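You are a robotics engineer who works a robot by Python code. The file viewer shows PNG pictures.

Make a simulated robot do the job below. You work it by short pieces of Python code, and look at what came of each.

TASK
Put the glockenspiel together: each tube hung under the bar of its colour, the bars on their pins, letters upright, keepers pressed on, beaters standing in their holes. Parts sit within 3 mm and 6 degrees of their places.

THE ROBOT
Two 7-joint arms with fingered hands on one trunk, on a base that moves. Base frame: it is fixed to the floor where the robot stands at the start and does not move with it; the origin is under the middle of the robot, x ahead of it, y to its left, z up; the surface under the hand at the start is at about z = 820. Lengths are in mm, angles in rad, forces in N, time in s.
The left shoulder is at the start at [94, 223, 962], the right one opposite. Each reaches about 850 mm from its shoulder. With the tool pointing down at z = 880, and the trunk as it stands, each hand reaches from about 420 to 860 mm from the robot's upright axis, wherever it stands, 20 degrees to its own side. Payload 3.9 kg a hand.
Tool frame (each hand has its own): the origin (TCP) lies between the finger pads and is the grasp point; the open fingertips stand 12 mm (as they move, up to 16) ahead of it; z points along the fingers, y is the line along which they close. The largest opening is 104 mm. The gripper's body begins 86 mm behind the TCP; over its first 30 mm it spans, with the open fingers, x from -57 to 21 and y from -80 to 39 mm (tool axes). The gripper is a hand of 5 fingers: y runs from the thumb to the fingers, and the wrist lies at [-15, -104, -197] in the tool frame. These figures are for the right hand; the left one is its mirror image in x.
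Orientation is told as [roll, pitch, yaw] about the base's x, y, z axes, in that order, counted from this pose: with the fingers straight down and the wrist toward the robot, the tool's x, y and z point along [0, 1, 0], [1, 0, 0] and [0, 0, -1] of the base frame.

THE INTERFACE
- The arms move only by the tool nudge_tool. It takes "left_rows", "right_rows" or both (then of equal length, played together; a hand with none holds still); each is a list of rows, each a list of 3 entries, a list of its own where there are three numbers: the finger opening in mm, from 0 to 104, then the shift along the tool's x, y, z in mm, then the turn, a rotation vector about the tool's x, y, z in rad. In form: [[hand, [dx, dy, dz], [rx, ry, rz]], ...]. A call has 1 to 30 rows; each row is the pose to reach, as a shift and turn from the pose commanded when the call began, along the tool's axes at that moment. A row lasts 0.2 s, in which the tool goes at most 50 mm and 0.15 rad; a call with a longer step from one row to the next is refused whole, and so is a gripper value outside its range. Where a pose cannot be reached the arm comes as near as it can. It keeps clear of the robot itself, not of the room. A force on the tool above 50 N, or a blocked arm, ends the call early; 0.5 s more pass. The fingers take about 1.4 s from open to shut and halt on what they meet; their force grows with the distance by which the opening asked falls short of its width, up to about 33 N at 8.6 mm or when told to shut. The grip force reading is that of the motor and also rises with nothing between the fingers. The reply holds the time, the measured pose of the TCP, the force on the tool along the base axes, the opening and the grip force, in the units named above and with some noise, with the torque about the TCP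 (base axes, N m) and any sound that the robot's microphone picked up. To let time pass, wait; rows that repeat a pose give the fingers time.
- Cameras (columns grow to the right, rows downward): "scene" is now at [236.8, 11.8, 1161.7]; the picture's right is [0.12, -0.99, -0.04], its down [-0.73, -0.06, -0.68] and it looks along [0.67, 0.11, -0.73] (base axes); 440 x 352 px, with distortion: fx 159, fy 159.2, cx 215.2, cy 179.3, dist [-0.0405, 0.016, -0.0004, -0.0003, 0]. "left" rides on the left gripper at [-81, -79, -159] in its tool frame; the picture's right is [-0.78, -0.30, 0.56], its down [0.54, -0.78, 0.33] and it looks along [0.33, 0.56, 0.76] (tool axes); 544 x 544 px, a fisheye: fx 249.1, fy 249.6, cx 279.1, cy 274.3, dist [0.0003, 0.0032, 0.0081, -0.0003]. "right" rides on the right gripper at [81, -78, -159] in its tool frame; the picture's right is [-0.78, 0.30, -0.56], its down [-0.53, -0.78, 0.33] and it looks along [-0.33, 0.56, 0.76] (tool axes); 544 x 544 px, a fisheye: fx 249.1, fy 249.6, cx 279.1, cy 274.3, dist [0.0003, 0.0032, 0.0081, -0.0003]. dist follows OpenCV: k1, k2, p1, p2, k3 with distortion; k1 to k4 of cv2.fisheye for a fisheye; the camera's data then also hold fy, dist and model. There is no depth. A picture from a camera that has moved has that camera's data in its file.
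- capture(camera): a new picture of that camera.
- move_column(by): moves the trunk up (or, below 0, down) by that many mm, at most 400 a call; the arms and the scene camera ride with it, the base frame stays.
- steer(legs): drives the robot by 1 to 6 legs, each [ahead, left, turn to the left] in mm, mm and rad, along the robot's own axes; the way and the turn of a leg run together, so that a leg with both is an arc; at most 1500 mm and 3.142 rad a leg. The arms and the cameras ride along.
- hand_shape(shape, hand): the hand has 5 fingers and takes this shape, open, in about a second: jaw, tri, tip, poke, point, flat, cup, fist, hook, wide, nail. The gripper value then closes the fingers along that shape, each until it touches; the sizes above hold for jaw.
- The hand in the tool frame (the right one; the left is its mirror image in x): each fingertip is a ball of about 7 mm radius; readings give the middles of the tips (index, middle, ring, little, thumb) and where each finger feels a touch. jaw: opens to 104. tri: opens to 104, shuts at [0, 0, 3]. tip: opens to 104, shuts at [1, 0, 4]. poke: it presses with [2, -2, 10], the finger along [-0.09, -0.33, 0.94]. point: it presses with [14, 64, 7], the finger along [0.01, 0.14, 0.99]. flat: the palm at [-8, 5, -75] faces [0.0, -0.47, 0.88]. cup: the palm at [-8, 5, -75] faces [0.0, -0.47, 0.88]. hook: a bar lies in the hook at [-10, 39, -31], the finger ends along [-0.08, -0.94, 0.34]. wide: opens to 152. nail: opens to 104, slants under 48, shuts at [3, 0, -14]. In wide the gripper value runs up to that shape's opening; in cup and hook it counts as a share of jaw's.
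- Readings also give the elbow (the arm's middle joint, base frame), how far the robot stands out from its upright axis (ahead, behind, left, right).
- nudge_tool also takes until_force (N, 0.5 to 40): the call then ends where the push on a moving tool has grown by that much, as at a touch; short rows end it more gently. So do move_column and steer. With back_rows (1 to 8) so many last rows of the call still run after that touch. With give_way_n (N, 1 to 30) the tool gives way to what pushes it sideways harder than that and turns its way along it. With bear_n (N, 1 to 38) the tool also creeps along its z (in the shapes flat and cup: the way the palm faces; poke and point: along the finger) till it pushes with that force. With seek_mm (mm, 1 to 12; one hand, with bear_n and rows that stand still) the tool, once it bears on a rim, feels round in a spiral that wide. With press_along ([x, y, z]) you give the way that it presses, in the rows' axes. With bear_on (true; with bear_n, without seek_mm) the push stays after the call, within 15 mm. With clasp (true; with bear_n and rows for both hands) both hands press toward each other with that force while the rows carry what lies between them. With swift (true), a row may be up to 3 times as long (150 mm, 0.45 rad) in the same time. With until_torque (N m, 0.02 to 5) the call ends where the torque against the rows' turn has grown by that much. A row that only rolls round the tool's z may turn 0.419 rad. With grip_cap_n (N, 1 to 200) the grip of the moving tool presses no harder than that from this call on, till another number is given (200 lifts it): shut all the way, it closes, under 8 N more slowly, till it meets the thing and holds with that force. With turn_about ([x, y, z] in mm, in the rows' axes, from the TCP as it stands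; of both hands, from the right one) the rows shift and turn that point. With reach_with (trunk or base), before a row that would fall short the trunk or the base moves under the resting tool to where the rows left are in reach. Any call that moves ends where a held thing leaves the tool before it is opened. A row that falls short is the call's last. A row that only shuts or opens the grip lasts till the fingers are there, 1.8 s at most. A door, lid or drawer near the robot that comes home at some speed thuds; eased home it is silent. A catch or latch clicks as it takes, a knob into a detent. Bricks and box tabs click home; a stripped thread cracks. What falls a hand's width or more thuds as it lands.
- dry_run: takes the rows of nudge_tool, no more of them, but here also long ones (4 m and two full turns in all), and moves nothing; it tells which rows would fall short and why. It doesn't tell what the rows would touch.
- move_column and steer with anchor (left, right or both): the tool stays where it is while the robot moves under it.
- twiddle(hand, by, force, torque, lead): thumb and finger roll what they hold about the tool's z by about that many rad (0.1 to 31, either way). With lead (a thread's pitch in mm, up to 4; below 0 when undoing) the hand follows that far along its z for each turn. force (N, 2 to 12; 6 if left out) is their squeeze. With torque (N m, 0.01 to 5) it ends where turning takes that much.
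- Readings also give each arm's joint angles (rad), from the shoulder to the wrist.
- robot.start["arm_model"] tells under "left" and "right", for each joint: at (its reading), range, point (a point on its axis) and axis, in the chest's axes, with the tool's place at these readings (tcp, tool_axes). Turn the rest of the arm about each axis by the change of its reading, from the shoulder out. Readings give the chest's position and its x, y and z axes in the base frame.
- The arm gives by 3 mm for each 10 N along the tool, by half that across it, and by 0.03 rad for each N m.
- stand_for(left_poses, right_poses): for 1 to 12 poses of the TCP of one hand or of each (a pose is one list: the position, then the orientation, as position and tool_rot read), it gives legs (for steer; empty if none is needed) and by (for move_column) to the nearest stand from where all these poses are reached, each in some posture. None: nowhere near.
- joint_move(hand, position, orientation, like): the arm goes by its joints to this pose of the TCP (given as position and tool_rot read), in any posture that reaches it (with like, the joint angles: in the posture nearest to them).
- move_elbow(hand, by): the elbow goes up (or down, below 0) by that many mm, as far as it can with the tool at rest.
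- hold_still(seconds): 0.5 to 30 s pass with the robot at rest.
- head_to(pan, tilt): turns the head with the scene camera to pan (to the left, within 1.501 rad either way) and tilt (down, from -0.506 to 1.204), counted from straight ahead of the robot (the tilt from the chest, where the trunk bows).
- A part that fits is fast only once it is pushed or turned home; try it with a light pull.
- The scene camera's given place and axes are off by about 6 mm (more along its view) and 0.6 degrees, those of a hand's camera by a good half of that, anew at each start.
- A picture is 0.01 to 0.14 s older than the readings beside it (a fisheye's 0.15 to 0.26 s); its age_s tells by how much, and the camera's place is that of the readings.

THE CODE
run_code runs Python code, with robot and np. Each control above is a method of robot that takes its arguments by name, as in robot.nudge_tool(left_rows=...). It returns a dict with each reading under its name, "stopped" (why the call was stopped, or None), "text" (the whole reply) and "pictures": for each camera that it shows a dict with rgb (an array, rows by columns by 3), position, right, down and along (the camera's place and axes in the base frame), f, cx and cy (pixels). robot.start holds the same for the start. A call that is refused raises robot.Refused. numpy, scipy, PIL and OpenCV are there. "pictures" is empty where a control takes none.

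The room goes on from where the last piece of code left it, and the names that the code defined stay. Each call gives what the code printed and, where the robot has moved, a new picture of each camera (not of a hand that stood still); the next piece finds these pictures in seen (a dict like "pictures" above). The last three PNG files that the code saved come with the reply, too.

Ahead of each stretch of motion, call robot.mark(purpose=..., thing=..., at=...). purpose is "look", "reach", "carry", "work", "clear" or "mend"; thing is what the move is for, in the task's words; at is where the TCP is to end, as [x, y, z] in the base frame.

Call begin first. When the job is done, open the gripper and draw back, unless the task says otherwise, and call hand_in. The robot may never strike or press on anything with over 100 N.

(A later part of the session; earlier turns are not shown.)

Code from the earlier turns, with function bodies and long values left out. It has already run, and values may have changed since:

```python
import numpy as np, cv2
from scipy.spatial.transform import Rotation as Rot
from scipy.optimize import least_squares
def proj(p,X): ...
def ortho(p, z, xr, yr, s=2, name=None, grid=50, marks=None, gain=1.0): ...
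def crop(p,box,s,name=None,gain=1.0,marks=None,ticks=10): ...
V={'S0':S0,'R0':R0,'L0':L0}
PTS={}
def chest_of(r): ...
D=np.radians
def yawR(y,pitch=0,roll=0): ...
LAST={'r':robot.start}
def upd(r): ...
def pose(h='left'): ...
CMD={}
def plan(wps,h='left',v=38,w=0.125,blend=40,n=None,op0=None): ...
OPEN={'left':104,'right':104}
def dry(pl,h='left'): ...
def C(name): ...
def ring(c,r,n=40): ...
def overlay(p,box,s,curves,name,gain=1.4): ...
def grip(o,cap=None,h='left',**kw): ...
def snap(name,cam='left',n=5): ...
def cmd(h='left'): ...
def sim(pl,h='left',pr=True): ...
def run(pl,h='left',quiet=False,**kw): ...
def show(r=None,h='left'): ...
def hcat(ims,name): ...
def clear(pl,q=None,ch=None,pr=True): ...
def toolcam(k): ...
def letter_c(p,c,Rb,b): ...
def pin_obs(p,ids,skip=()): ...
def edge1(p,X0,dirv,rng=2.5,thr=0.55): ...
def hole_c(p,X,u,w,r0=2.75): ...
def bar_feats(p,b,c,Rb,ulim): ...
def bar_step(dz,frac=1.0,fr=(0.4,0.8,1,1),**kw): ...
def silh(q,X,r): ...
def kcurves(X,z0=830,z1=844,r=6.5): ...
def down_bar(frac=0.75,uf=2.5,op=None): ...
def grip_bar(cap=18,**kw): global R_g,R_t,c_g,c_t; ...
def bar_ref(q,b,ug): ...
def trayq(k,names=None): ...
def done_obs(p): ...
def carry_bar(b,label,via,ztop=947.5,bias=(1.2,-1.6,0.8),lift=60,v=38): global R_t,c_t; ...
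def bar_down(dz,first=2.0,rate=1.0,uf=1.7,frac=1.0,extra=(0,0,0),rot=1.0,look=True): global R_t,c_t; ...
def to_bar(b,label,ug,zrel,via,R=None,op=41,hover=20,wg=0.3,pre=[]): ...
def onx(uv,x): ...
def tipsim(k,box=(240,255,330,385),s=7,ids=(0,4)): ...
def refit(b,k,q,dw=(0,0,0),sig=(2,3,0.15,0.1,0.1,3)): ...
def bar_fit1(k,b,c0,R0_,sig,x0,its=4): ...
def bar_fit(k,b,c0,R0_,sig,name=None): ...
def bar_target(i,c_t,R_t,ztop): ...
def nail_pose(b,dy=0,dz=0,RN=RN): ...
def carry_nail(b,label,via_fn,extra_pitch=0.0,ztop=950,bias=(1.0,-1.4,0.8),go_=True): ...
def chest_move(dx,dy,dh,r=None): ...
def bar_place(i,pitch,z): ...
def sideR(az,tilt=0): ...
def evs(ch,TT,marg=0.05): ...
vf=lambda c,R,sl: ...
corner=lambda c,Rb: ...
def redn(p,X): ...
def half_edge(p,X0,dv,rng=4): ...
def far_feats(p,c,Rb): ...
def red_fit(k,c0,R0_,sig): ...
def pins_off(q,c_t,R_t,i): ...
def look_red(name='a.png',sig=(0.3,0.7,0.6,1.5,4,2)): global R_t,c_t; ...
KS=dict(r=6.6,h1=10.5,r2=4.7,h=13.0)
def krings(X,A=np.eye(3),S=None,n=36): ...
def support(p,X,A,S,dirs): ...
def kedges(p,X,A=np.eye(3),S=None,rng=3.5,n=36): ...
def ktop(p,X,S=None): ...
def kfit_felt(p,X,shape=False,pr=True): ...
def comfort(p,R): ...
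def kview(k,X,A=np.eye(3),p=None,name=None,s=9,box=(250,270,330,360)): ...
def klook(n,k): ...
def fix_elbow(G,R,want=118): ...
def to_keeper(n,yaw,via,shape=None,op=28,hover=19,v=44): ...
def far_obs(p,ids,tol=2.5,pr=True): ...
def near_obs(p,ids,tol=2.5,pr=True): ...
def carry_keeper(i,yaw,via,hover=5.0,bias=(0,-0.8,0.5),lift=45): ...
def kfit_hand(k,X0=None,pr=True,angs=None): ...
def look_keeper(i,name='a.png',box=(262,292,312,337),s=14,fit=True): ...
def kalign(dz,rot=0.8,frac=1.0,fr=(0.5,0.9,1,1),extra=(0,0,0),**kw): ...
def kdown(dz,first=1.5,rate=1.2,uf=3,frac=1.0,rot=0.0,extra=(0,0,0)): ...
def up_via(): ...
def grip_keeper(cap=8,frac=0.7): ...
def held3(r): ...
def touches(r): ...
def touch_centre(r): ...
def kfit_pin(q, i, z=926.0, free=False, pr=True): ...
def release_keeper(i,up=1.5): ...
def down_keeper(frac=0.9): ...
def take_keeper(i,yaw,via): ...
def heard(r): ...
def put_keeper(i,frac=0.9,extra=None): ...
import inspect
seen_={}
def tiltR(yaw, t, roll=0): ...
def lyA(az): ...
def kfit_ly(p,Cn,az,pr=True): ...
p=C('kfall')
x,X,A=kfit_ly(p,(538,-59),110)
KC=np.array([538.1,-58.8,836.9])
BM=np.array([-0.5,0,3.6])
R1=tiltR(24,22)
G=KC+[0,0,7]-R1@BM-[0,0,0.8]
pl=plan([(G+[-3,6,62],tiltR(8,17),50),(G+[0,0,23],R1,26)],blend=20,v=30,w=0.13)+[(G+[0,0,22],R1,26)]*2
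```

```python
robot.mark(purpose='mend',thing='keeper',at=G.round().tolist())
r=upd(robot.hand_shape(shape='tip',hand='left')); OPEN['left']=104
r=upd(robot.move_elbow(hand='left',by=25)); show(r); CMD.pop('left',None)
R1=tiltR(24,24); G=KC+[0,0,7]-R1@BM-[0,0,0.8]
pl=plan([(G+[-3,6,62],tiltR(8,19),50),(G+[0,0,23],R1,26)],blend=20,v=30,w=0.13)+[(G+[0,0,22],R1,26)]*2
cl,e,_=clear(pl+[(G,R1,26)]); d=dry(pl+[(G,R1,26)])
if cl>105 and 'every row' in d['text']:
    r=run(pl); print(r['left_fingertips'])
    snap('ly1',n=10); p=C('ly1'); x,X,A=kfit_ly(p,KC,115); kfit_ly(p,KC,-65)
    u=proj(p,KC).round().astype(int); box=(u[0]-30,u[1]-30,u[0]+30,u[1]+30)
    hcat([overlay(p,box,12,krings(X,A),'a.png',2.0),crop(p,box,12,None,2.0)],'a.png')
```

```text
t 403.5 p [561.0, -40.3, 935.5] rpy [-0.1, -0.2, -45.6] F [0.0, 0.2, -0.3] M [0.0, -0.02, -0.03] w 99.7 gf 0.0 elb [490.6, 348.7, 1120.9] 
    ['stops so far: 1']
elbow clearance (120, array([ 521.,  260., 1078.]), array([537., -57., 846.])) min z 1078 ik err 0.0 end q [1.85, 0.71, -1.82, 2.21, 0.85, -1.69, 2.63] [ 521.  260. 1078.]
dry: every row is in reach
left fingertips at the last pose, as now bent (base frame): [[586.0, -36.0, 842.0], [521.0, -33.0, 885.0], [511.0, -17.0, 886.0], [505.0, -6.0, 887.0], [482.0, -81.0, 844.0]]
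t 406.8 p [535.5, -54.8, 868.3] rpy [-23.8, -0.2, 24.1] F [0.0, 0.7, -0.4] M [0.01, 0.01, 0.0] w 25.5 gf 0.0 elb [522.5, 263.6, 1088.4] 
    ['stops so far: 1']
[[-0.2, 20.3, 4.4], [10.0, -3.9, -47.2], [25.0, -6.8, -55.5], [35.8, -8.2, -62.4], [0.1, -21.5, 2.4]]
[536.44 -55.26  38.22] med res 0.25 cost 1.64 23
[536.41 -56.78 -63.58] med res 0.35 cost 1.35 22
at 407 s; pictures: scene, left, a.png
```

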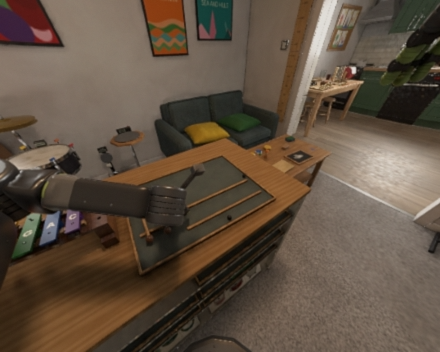

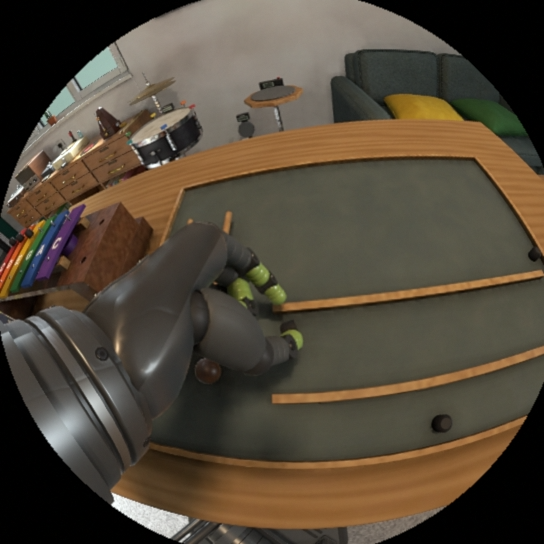

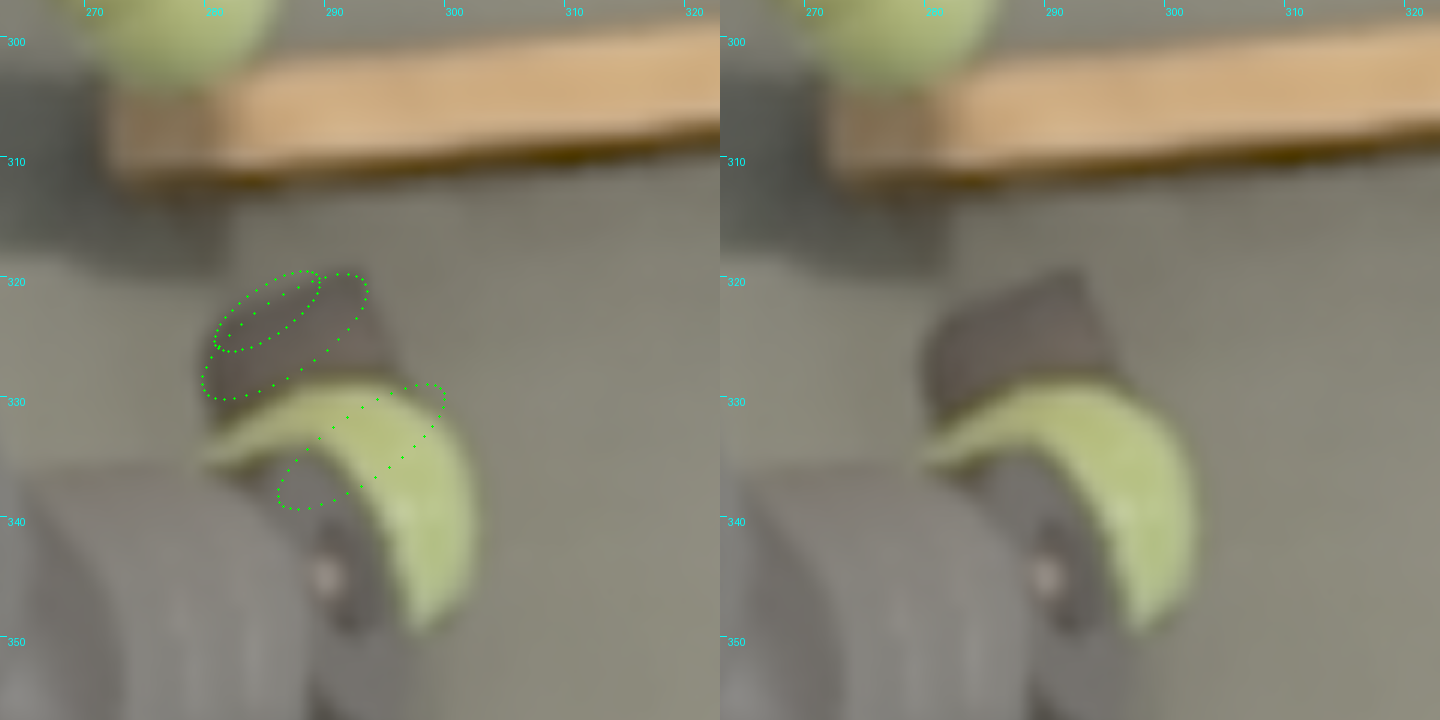

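```python
p=C('ly1'); p2=dict(p); p2['position']=p['position']+[0,0,0.8]
def mk(x): A=lyA(x[2]); return np.array([x[0],x[1],836.9])-A[:,2]*6.5,A
def fit_part(p,x,angs):
    x=np.array(x,float); g=cv2.GaussianBlur(p['rgb'].astype(np.float32),(0,0),0.4)[...,1]; t=np.arange(-3,3.01,0.1)
    dirs=np.stack([np.cos(D(np.array(angs))),np.sin(D(np.array(angs)))],1)
    for it in range(4):
        h,pt=support(p,*mk(x),KS,dirs); hs=[]
        for dv,P0_ in zip(dirs,pt):
            uv=(P0_+np.outer(t,dv)).astype(np.float32); s=cv2.remap(g,uv[None,:,0],uv[None,:,1],cv2.INTER_CUBIC)[0]; hs.append(uv[np.gradient(np.sqrt(s)).argmax()]@dv)
        s=least_squares(lambda y:np.r_[support(p,*mk(y),KS,dirs)[0]-hs,(y[2]-115)/15],x,loss='cauchy',f_scale=0.4,diff_step=1e-4); x=s.x
    print(x,np.median(np.abs(s.fun))); return x
x=fit_part(p2,(536.5,-56.5,115),list(range(-190,-25,8)))
overlay(p2,(270,305,310,345),20,krings(*mk(x)),'a.png',2.0)
ortho(p2,838.6,(500,590),(-100,-10),s=10,name='b.png',gain=1.6,grid=10)
print(pose()[0],cmd()[0],p['position'])
```

```text
[534.33 -53.99  91.89] 0.33138695710212573
[535.5 -54.8 868.3] [537.32 -57.05 868.19] [ 466.95  -95.18 1040.95]
at 407 s; pictures: a.png, b.png
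```

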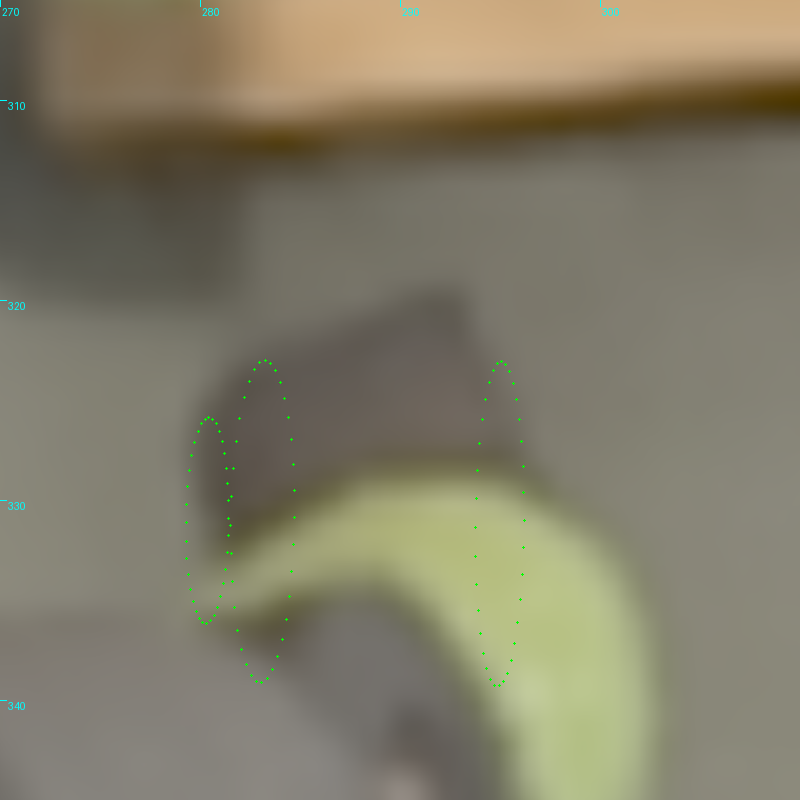

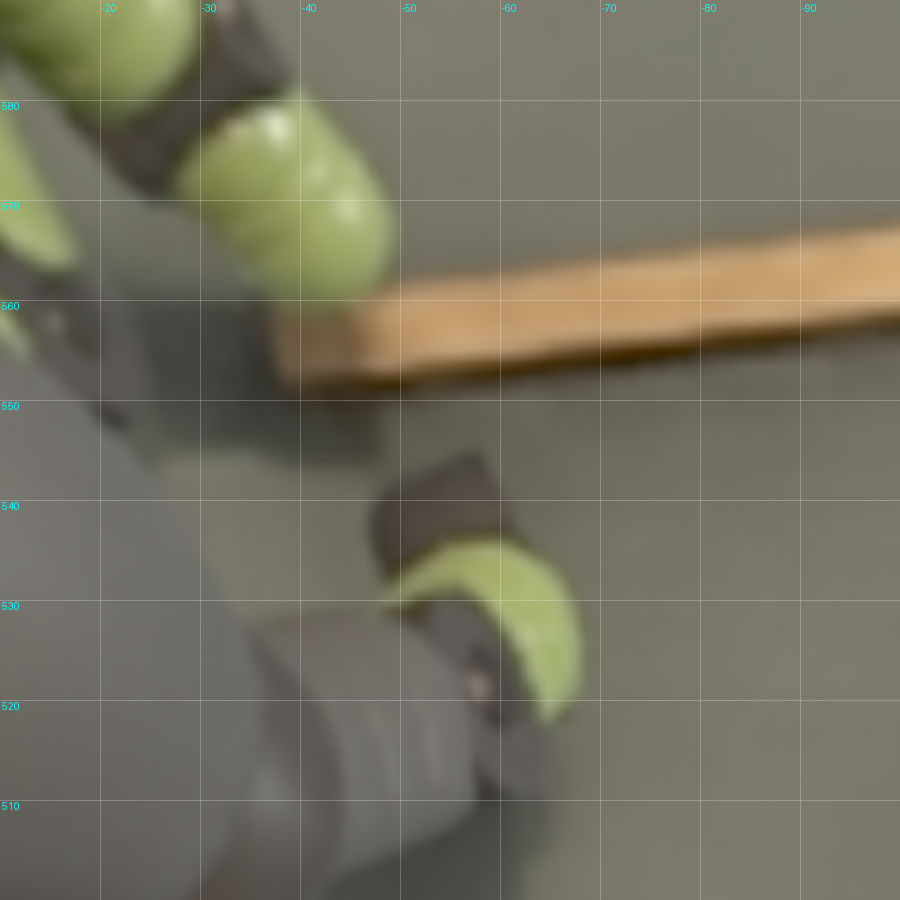

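```python
c,R=cmd(); d=np.array([0.2,0.6,-18.5])
r=run([(c+d*f,R,o) for f,o in ((0.2,23),(0.48,20),(0.75,17),(0.93,16),(1,16),(1,16))],until_force=2); print(r['left_fingertips'])
def lylook(k):
    snap(k,n=10); p=C(k); p2=dict(p); p2['position']=p['position']+[0,0,0.8]; P,R=pose(); ft=np.array(LAST['r']['left_fingertips']); B=P+[0,0,0.8]+ft[[0,4]]@R.T; print('balls',B,'read-cmd',P-cmd()[0])
    ortho(p2,838.6,(505,575),(-90,-20),s=12,name='b.png',gain=1.8,grid=10,marks=list(B)); return p2
p2=lylook('ly2')
```

```text
t 408.4 p [535.4, -54.3, 849.5] rpy [-23.8, -0.1, 24.1] F [0.0, 0.1, 0.3] M [-0.01, 0.0, 0.0] w 15.3 gf 0.0 elb [520.5, 260.6, 1075.9] 
    ['stops so far: 1']
[[0.9, 15.2, 3.4], [10.0, -3.9, -47.2], [25.0, -6.8, -55.5], [35.8, -8.2, -62.4], [0.2, -15.7, 3.2]]
balls [[549.5  -48.59 846.86]
 [521.53 -61.73 847.26]] read-cmd [-2.12  2.15 -0.19]
at 408 s; pictures: scene, left, b.png
```

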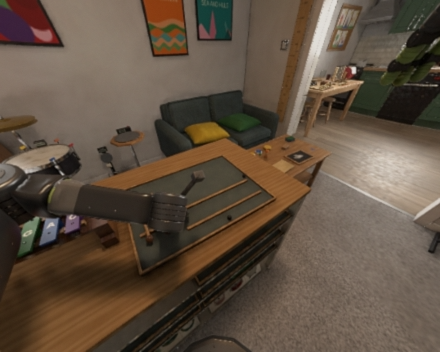

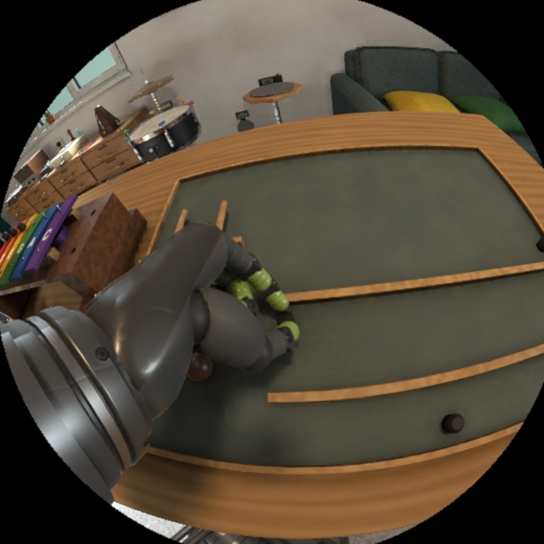

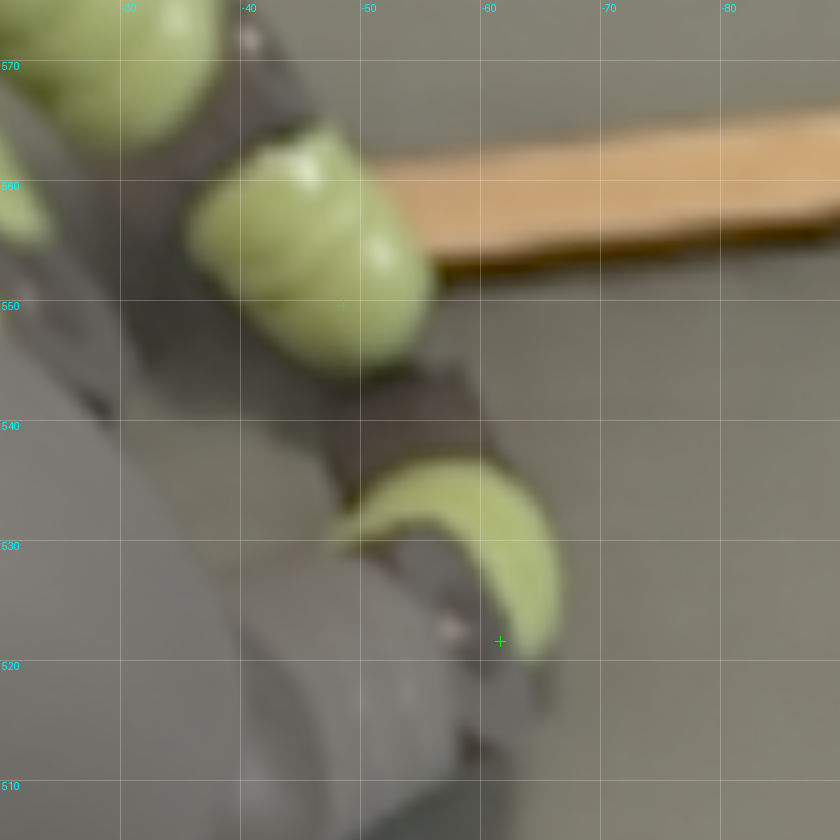

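```python
c,R=cmd(); d=np.array([0.0,-0.3,-3.3])
r=run([(c+d*f,R,o) for f,o in ((0.3,14),(0.7,12.5),(1,12.5),(1,12.5))],until_force=1.5,grip_cap_n=4); print(r['left_fingertips'])
r=grip(0,4); print(r['left_fingertips'])
p2=lylook('ly3')
P,R=pose(); print([ (P+[0,0,0.8]+R@np.array(t)).round(1) for t in r['left_touch'] if t is not None] if r.get('left_touch') else None)
```

```text
t 410.1 p [537.3, -54.5, 844.8] rpy [-23.9, -0.1, 24.1] F [-0.7, -0.4, 0.6] M [-0.01, 0.01, 0.01] w 11.7 gf 0.1 elb [518.1, 262.2, 1077.6] STOP: stopped in row 4 (left hand): the force on the tool changed by as much as was asked; the commanded pose now li
    ['left_touch: [[-2.8, 16.6, 11.1], -, -, -, [1.3, -8.7, 7.5]]', 'stops so far: 1']
[[-1.0, 13.0, 3.6], [10.0, -3.9, -47.2], [24.7, -7.3, -56.8], [36.8, -7.5, -62.5], [0.4, -14.9, 2.5]]
t 411.2 p [537.3, -54.5, 845.0] rpy [-23.9, -0.2, 24.1] F [-0.3, -0.3, 1.3] M [-0.04, -0.06, 0.0] w 5.3 gf 3.3 elb [518.1, 262.2, 1077.6] 
    ['left_mean force: [-0.23, 0.2, 0.83]', 'left_touch: [[0.4, 4.9, 5.8], -, -, -, [0.6, -7.6, 6.8]]', 'stops so far: 1']
[[-0.9, 6.7, 4.7], [7.9, -3.2, -52.4], [25.3, -6.8, -60.0], [35.9, -6.3, -66.0], [-0.4, -11.3, 3.6]]
balls [[544.55 -54.25 841.9 ]
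 [527.74 -60.78 842.63]] read-cmd [-0.22  2.25 -1.39]
[array([542.6, -54.3, 840.4]), array([531.3, -59.6, 839.3])]
at 411 s; pictures: scene, left, b.png
```

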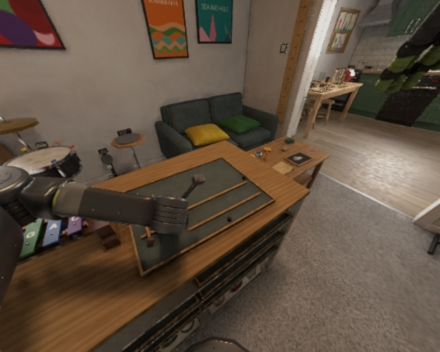

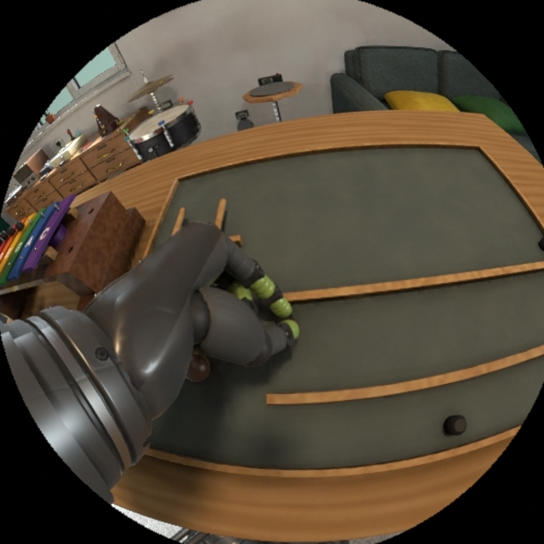

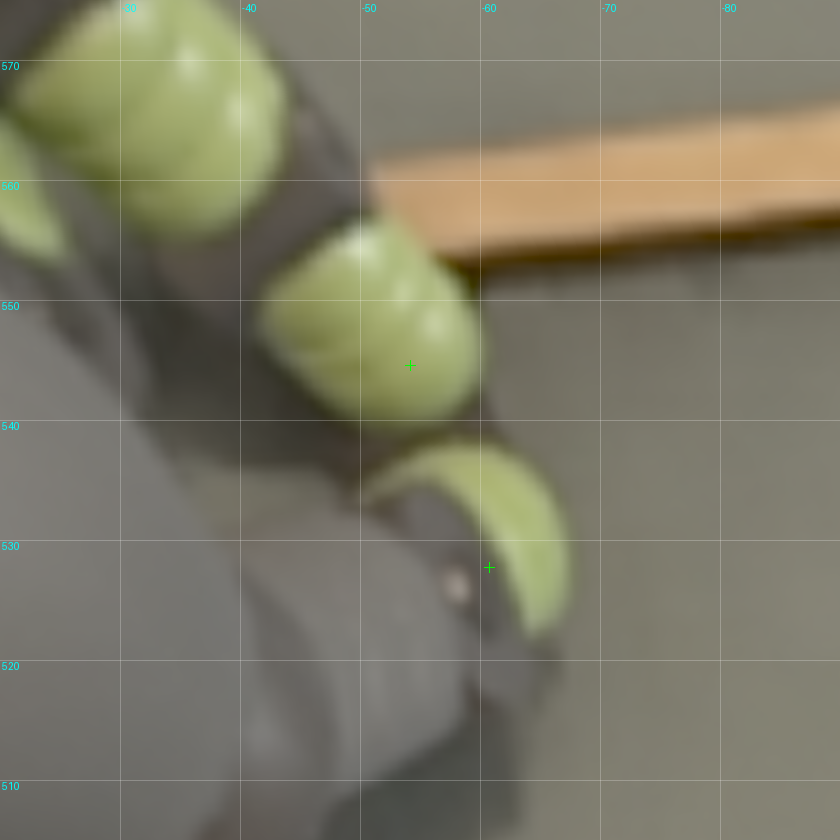

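```python
c,R=cmd(); d=-7*R[:,1]+0.8*np.array([-0.41,0.91,0])
r=run([(c+d*f+[0,0,z],R,0) for f,z in ((0.05,0.8),(0.4,1.2),(0.8,1.2),(1,0.8),(1,0.6))]); print(r['left_fingertips'])
p2=lylook('ly4')
P,R=pose(); print([ (P+[0,0,0.8]+R@np.array(t)).round(1) for t in r['left_touch'] if t is not None] if r.get('left_touch') else None)
```

```text
t 412.7 p [532.0, -56.5, 847.3] rpy [-23.9, -0.2, 24.2] F [1.8, 1.3, 3.7] M [0.02, -0.03, 0.03] w 5.2 gf 3.8 elb [521.4, 259.5, 1080.3] 
    ['left_touch: [[0.0, 5.2, 7.1], -, -, -, [2.1, -3.8, 4.7]]', 'stops so far: 1']
[[-1.8, 6.3, 3.4], [7.8, -3.2, -54.0], [24.7, -5.4, -62.2], [37.0, -7.1, -66.8], [0.7, -9.0, 2.5]]
balls [[539.   -56.67 845.75]
 [523.96 -60.53 845.5 ]] read-cmd [1.2  2.36 0.31]
[array([537.9, -57. , 841.6]), array([528.5, -58. , 842.9])]
at 413 s; pictures: scene, left, b.png
```

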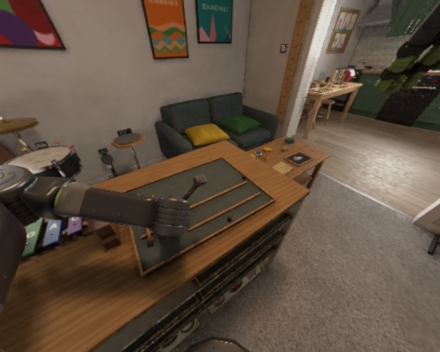

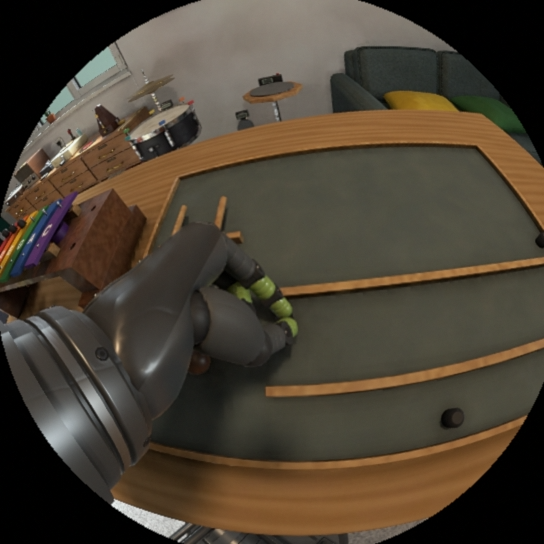

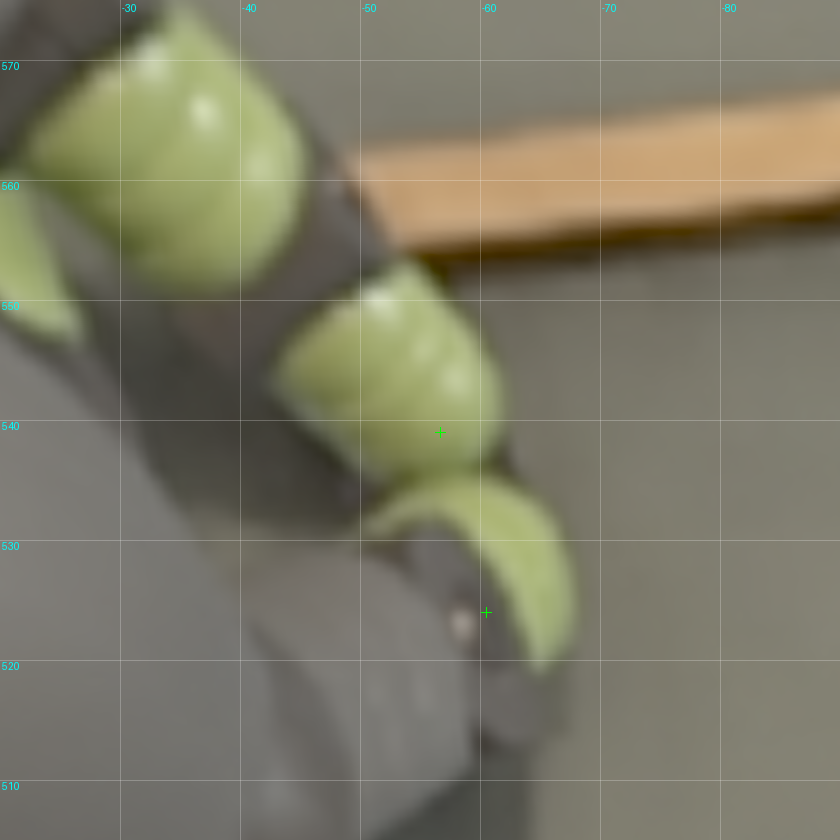

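```python
c,R=cmd()
r=run([(c+[0.6,0.3,0.8],R,12),(c+[0.8,0.4,1.0],R,16),(c+[0.8,0.4,1.0],R,16),(c+[0.8,0.4,1.0],R,16)]); print(r['left_fingertips'])
p2=lylook('ly5')
```

```text
t 414.6 p [531.7, -56.9, 847.2] rpy [-23.8, -0.1, 24.1] F [0.0, 0.7, -0.5] M [0.0, 0.01, 0.03] w 15.8 gf 0.1 elb [520.2, 257.4, 1078.7] 
    ['left_mean force: [0.05, -0.35, 0.07]', 'stops so far: 1']
[[-0.2, 14.8, 4.2], [7.6, -4.2, -47.8], [24.6, -5.9, -57.8], [36.6, -6.2, -63.4], [-0.7, -14.9, 2.8]]
balls [[545.98 -52.56 844.27]
 [518.83 -64.6  845.69]] read-cmd [ 0.1   1.56 -0.79]
at 415 s; pictures: scene, left, b.png
```

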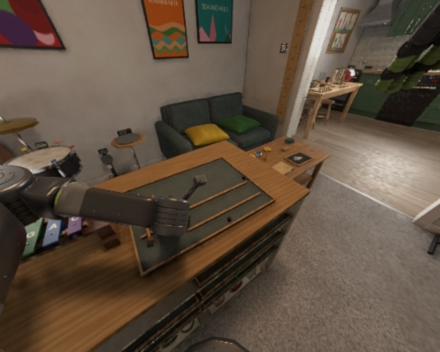

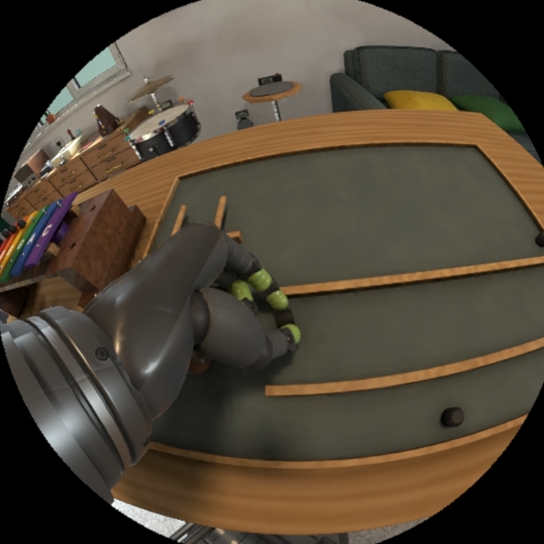

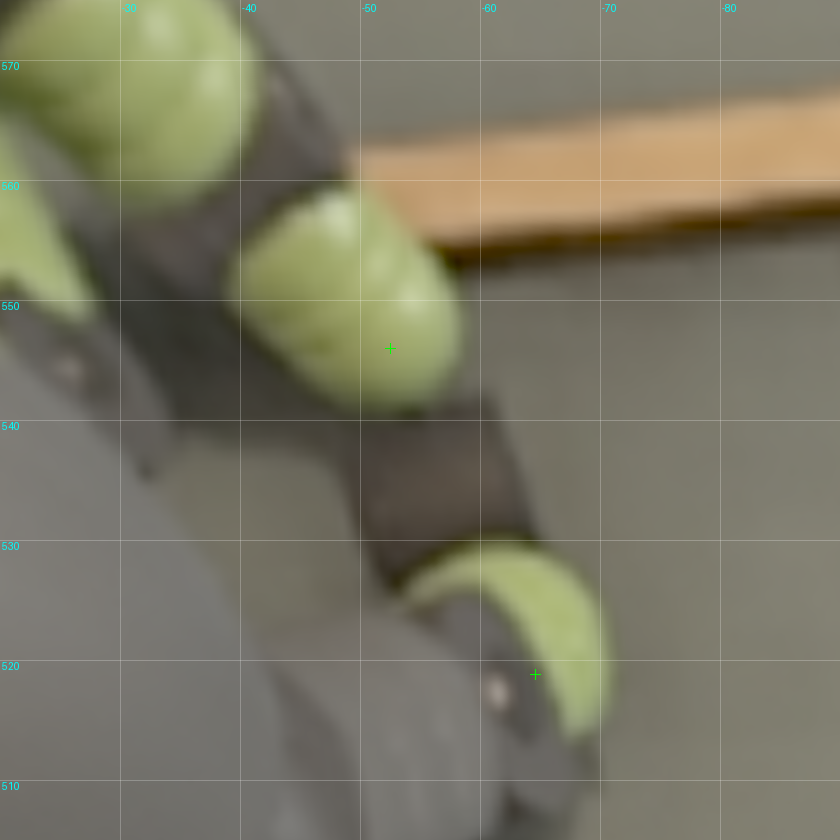

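```python
c,R=cmd(); d=np.array([0.4,0.2,-6.4])
r=run([(c+d*[min(1,2*f),min(1,2*f),f],R,16) for f in (0.2,0.45,0.7,0.9,1,1)],until_force=1.5); print(r['left_fingertips'])
p2=lylook('ly6')
P,R=pose(); print([ (P+[0,0,0.8]+R@np.array(t)).round(1) for t in r['left_touch'] if t is not None] if r.get('left_touch') else None)
```

```text
t 416.0 p [531.2, -56.6, 841.2] rpy [-23.9, -0.2, 24.1] F [0.0, 0.2, 0.7] M [-0.04, 0.0, 0.02] w 16.1 gf 0.0 elb [518.6, 255.6, 1076.6] 
    ['left_touch: [-, -, -, -, [6.6, -16.8, 11.1]]', 'stops so far: 1']
[[-0.2, 14.8, 4.2], [7.6, -4.2, -47.8], [25.1, -6.8, -56.1], [36.3, -8.1, -60.9], [-0.1, -15.8, 2.4]]
balls [[545.49 -52.27 838.3 ]
 [517.22 -64.03 839.78]] read-cmd [-0.8   1.66 -0.39]
[array([515.3, -62.1, 829.1])]
at 416 s; pictures: scene, left, b.png
```

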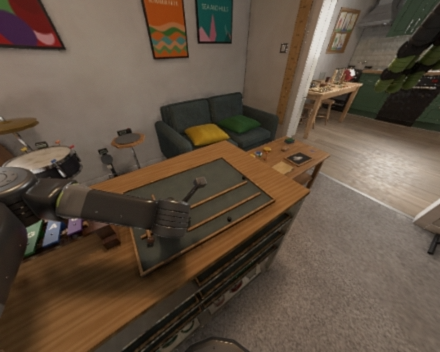

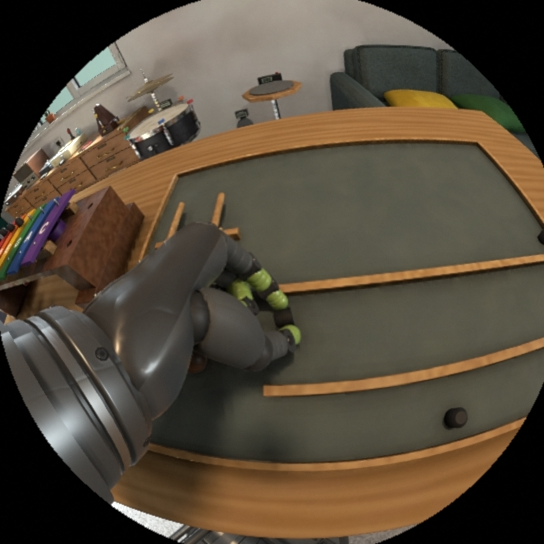

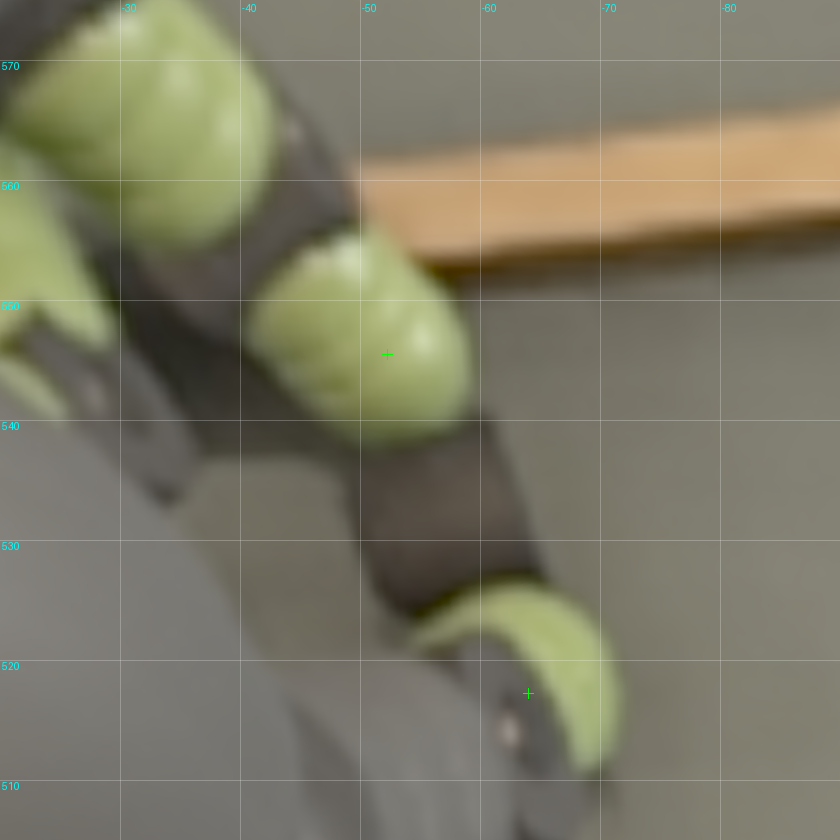

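```python
r=grip(0,5); print(r['left_fingertips'])
p2=lylook('ly7')
P,R=pose(); print([ (P+[0,0,0.8]+R@np.array(t)).round(1) for t in r['left_touch'] if t is not None] if r.get('left_touch') else None)
ch=chest_of(LAST['r'])
for yaw in (-20,-35,-50):
    print(yaw,[comfort(np.array([x,y,841.]),tiltR(yaw,-50)) for x,y in ((620,-70),(640,-110),(515,-100))])
```

```text
t 417.2 p [531.1, -56.5, 841.1] rpy [-23.8, -0.1, 24.1] F [0.3, -0.1, 0.4] M [0.02, 0.01, 0.02] w 11.5 gf 3.0 elb [518.6, 255.6, 1076.6] 
    ['left_mean force: [-0.15, 0.16, 0.71]', 'left_touch: [[0.0, 6.8, 5.0], -, -, -, [0.2, -6.9, 3.6]]', 'stops so far: 1']
[[-0.6, 11.6, 3.8], [7.5, -2.7, -51.9], [25.2, -7.2, -59.9], [35.8, -7.6, -66.8], [-0.1, -13.4, 2.9]]
balls [[542.54 -53.66 838.69]
 [519.39 -63.13 839.26]] read-cmd [-0.9   1.76 -0.49]
[array([538.1, -55.6, 837.3]), array([525.3, -60.5, 838.5])]
-20 [' m0.19 c156', ' m0.26 c160', ' m0.01 c177']
-35 [' m0.32 c149', ' m0.39 c159', ' m0.11 c176']
-50 [' m0.46 c137', ' m0.48 c148', ' m0.24 c173']
at 417 s; pictures: scene, left, b.png
```

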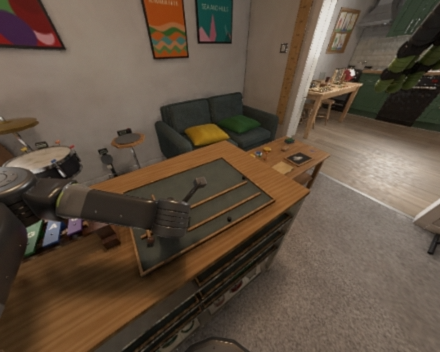

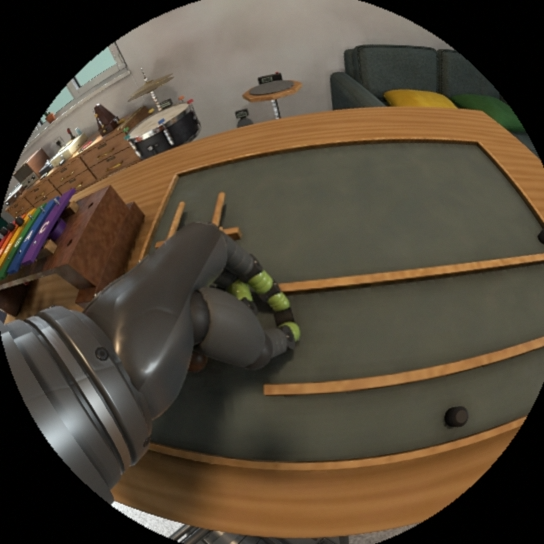

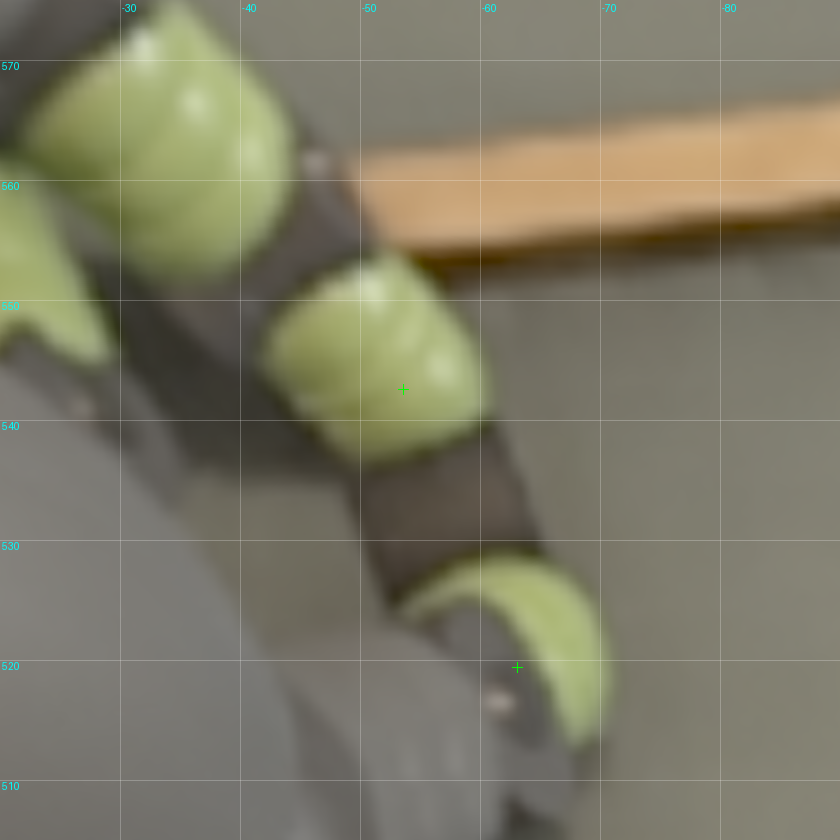

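```python
CMD['left']=(pose()[0],cmd()[1]); c,R=cmd()
R2=tiltR(-30,-51); S2=np.array([618,-88,842.0])
print('camera at',S2+R2@np.array([-81,-79,-159.]))
keep=CMD['left']; pl=[(c+[0,0,3],R,0),(c+[0,0,9],R,0)]; CMD['left']=pl[-1][:2]
pl+=plan([(c+[8,-3,24],tiltR(18,16),0),(S2+[-10,3,26],tiltR(-22,-40),0),(S2+[0,0,9],R2,0)],blend=15,v=30,w=0.125)+[(S2+[0,0,8],R2,0)]*2; CMD['left']=keep
print(len(pl)); cl,e,_=clear(pl+[(S2,R2,0)]); d=dry(pl+[(S2,R2,0)])
if cl>105 and 'every row' in d['text']:
    robot.mark(purpose='mend',thing='keeper',at=S2.round().tolist())
    r=run(pl); print(r['left_fingertips']); snap('ly8',n=10)
    At=np.array([np.cos(D(24)),0,-np.sin(D(24))]); At=np.stack([np.cross([0,1,0],At),[0,1,0],At],1)
    hcat([overlay(toolcam('ly8'),(260,285,315,340),13,krings(np.array([-4.6,0,7.4]),At),'a.png',2.0),crop(toolcam('ly8'),(260,285,315,340),13,None,2.0)],'a.png')
```

```text
camera at [ 462.31 -199.66  879.11]
19
elbow clearance (119, array([ 519.,  258., 1076.]), array([531., -56., 844.])) min z 1076 ik err 0.0 end q [1.98, 0.21, -2.15, 1.57, 0.96, -1.67, 1.13] [ 490.  104. 1121.]
dry: every row is in reach
left fingertips at the last pose, as now bent (base frame): [[630.0, -92.0, 838.0], [597.0, -117.0, 880.0], [597.0, -112.0, 898.0], [597.0, -109.0, 911.0], [608.0, -80.0, 839.0]]
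t 421.3 p [617.7, -88.1, 849.1] rpy [51.2, 0.0, -30.2] F [-0.1, -0.2, -0.3] M [-0.01, 0.01, -0.01] w 10.9 gf 2.9 elb [492.5, 105.5, 1124.7] 
    ['left_touch: [[0.5, 6.7, 4.3], -, -, -, [-0.2, -6.7, 5.2]]', 'stops so far: 1']
[[-0.6, 11.6, 3.8], [7.5, -5.0, -52.8], [25.5, -6.1, -61.3], [36.0, -7.2, -66.3], [-0.1, -13.4, 2.9]]
at 421 s; pictures: scene, left, a.png
```

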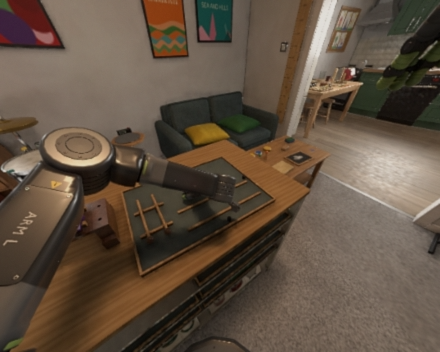

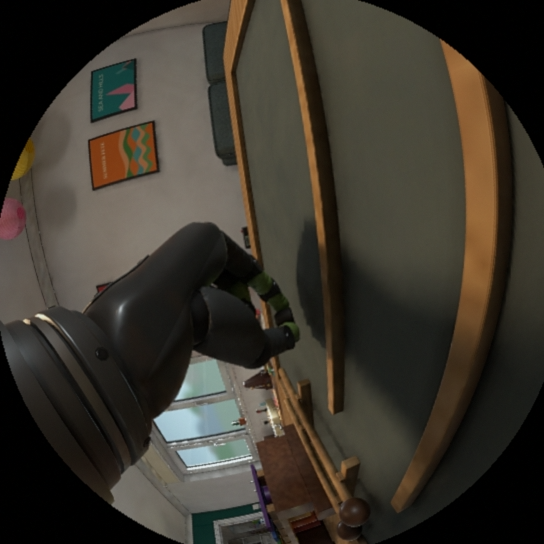

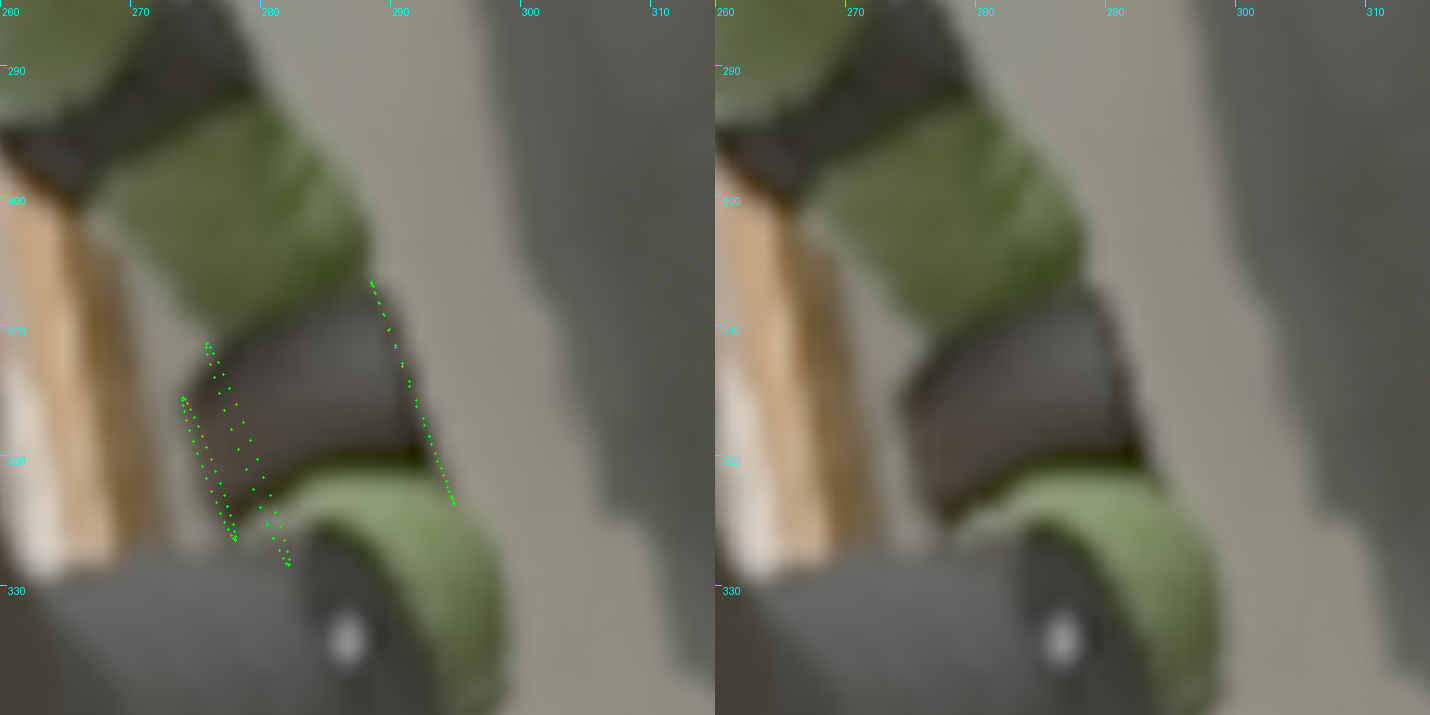

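```python
snap('s8','scene',n=12); p=C('s8'); cp=C('ly8')['position']; print(cp, proj(p,cp), proj(p,PTS['k6']+[0,0,13]), np.linalg.norm(cp-p['position']))
overlay(p,(200,165,260,235),14,[np.array([cp]),ring(PTS['k6']+[0,0,13],4.5,12),ring(cp,20,24)],'a.png',2.0)
```

```text
[ 464.78 -195.06  885.33] [230.27 206.45] [228.79 217.73] 517.6813565192813
at 421 s; pictures: a.png
```

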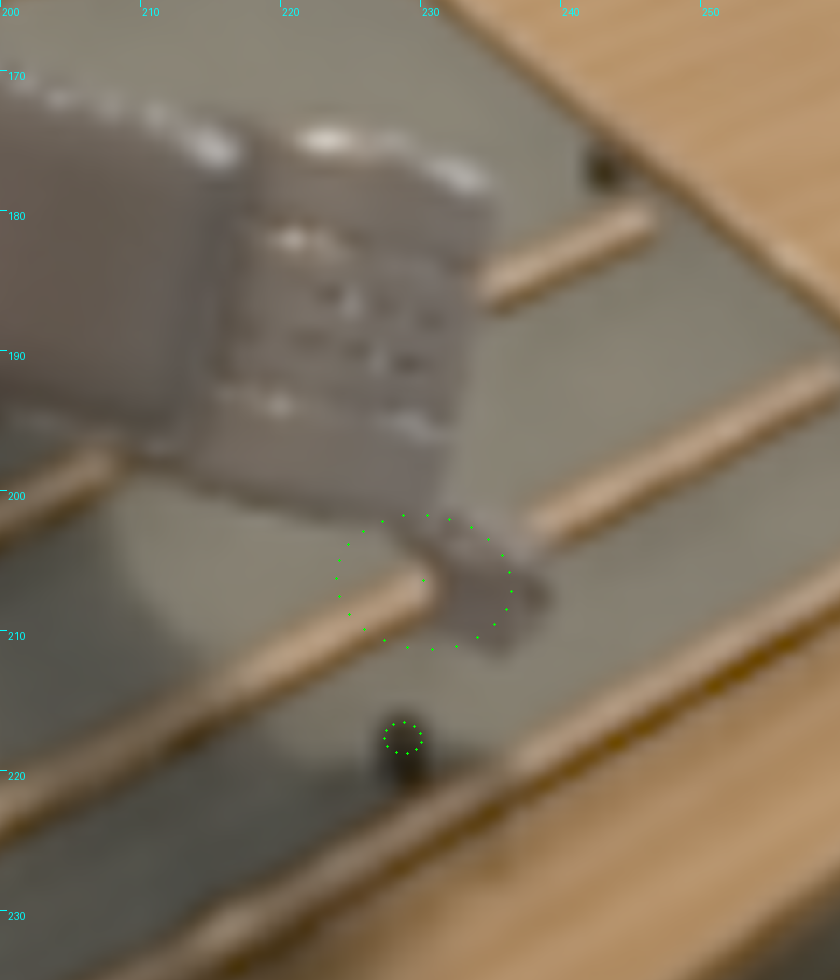

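```python
c,R=cmd()
r=run([(c-[0,0,z],R,0) for z in (2,4.3,6.2,7.5,8.6,9.6,10.5)],until_force=1.3); print(r['left_fingertips'])
P,R_=pose(); print([ (P+[0,0,0.8]+R_@np.array(t)).round(1) for t in r['left_touch'] if t is not None] if r.get('left_touch') else None)
c,R=cmd(); r=run([(c+[0,0,0.3],R,17),(c+[0,0,0.5],R,22),(c+[0,0,0.8],R,25),(c+[0,0,1],R,26),(c+[0,0,1],R,26)]); print(r['left_fingertips'])
snap('ly9',n=10); crop(toolcam('ly9'),(255,280,325,350),12,'a.png',2.0)
```

```text
t 422.9 p [618.6, -88.0, 839.4] rpy [51.2, 0.0, -30.2] F [-0.6, 0.0, -0.5] M [0.02, 0.01, -0.01] w 10.9 gf 3.2 elb [493.7, 104.8, 1120.5] 
    ['left_touch: [[0.4, 6.8, 5.0], -, -, -, [0.8, -7.6, 5.7]]', 'stops so far: 1']
[[-0.6, 11.6, 3.8], [7.5, -5.0, -52.8], [25.5, -6.1, -61.3], [36.0, -7.2, -66.3], [-0.1, -13.4, 2.9]]
[array([626.6, -87.8, 837.4]), array([614.5, -79.9, 837.2])]
t 424.9 p [618.7, -87.8, 839.4] rpy [51.2, 0.0, -30.1] F [-0.5, -0.3, 1.0] M [0.05, 0.0, 0.03] w 25.5 gf 0.0 elb [493.7, 104.8, 1120.5] 
    ['stops so far: 1']
[[-0.1, 20.0, 3.9], [9.1, -2.7, -47.8], [24.0, -6.8, -55.4], [36.1, -8.2, -61.9], [-0.7, -19.9, 3.1]]
at 425 s; pictures: scene, left, a.png
```

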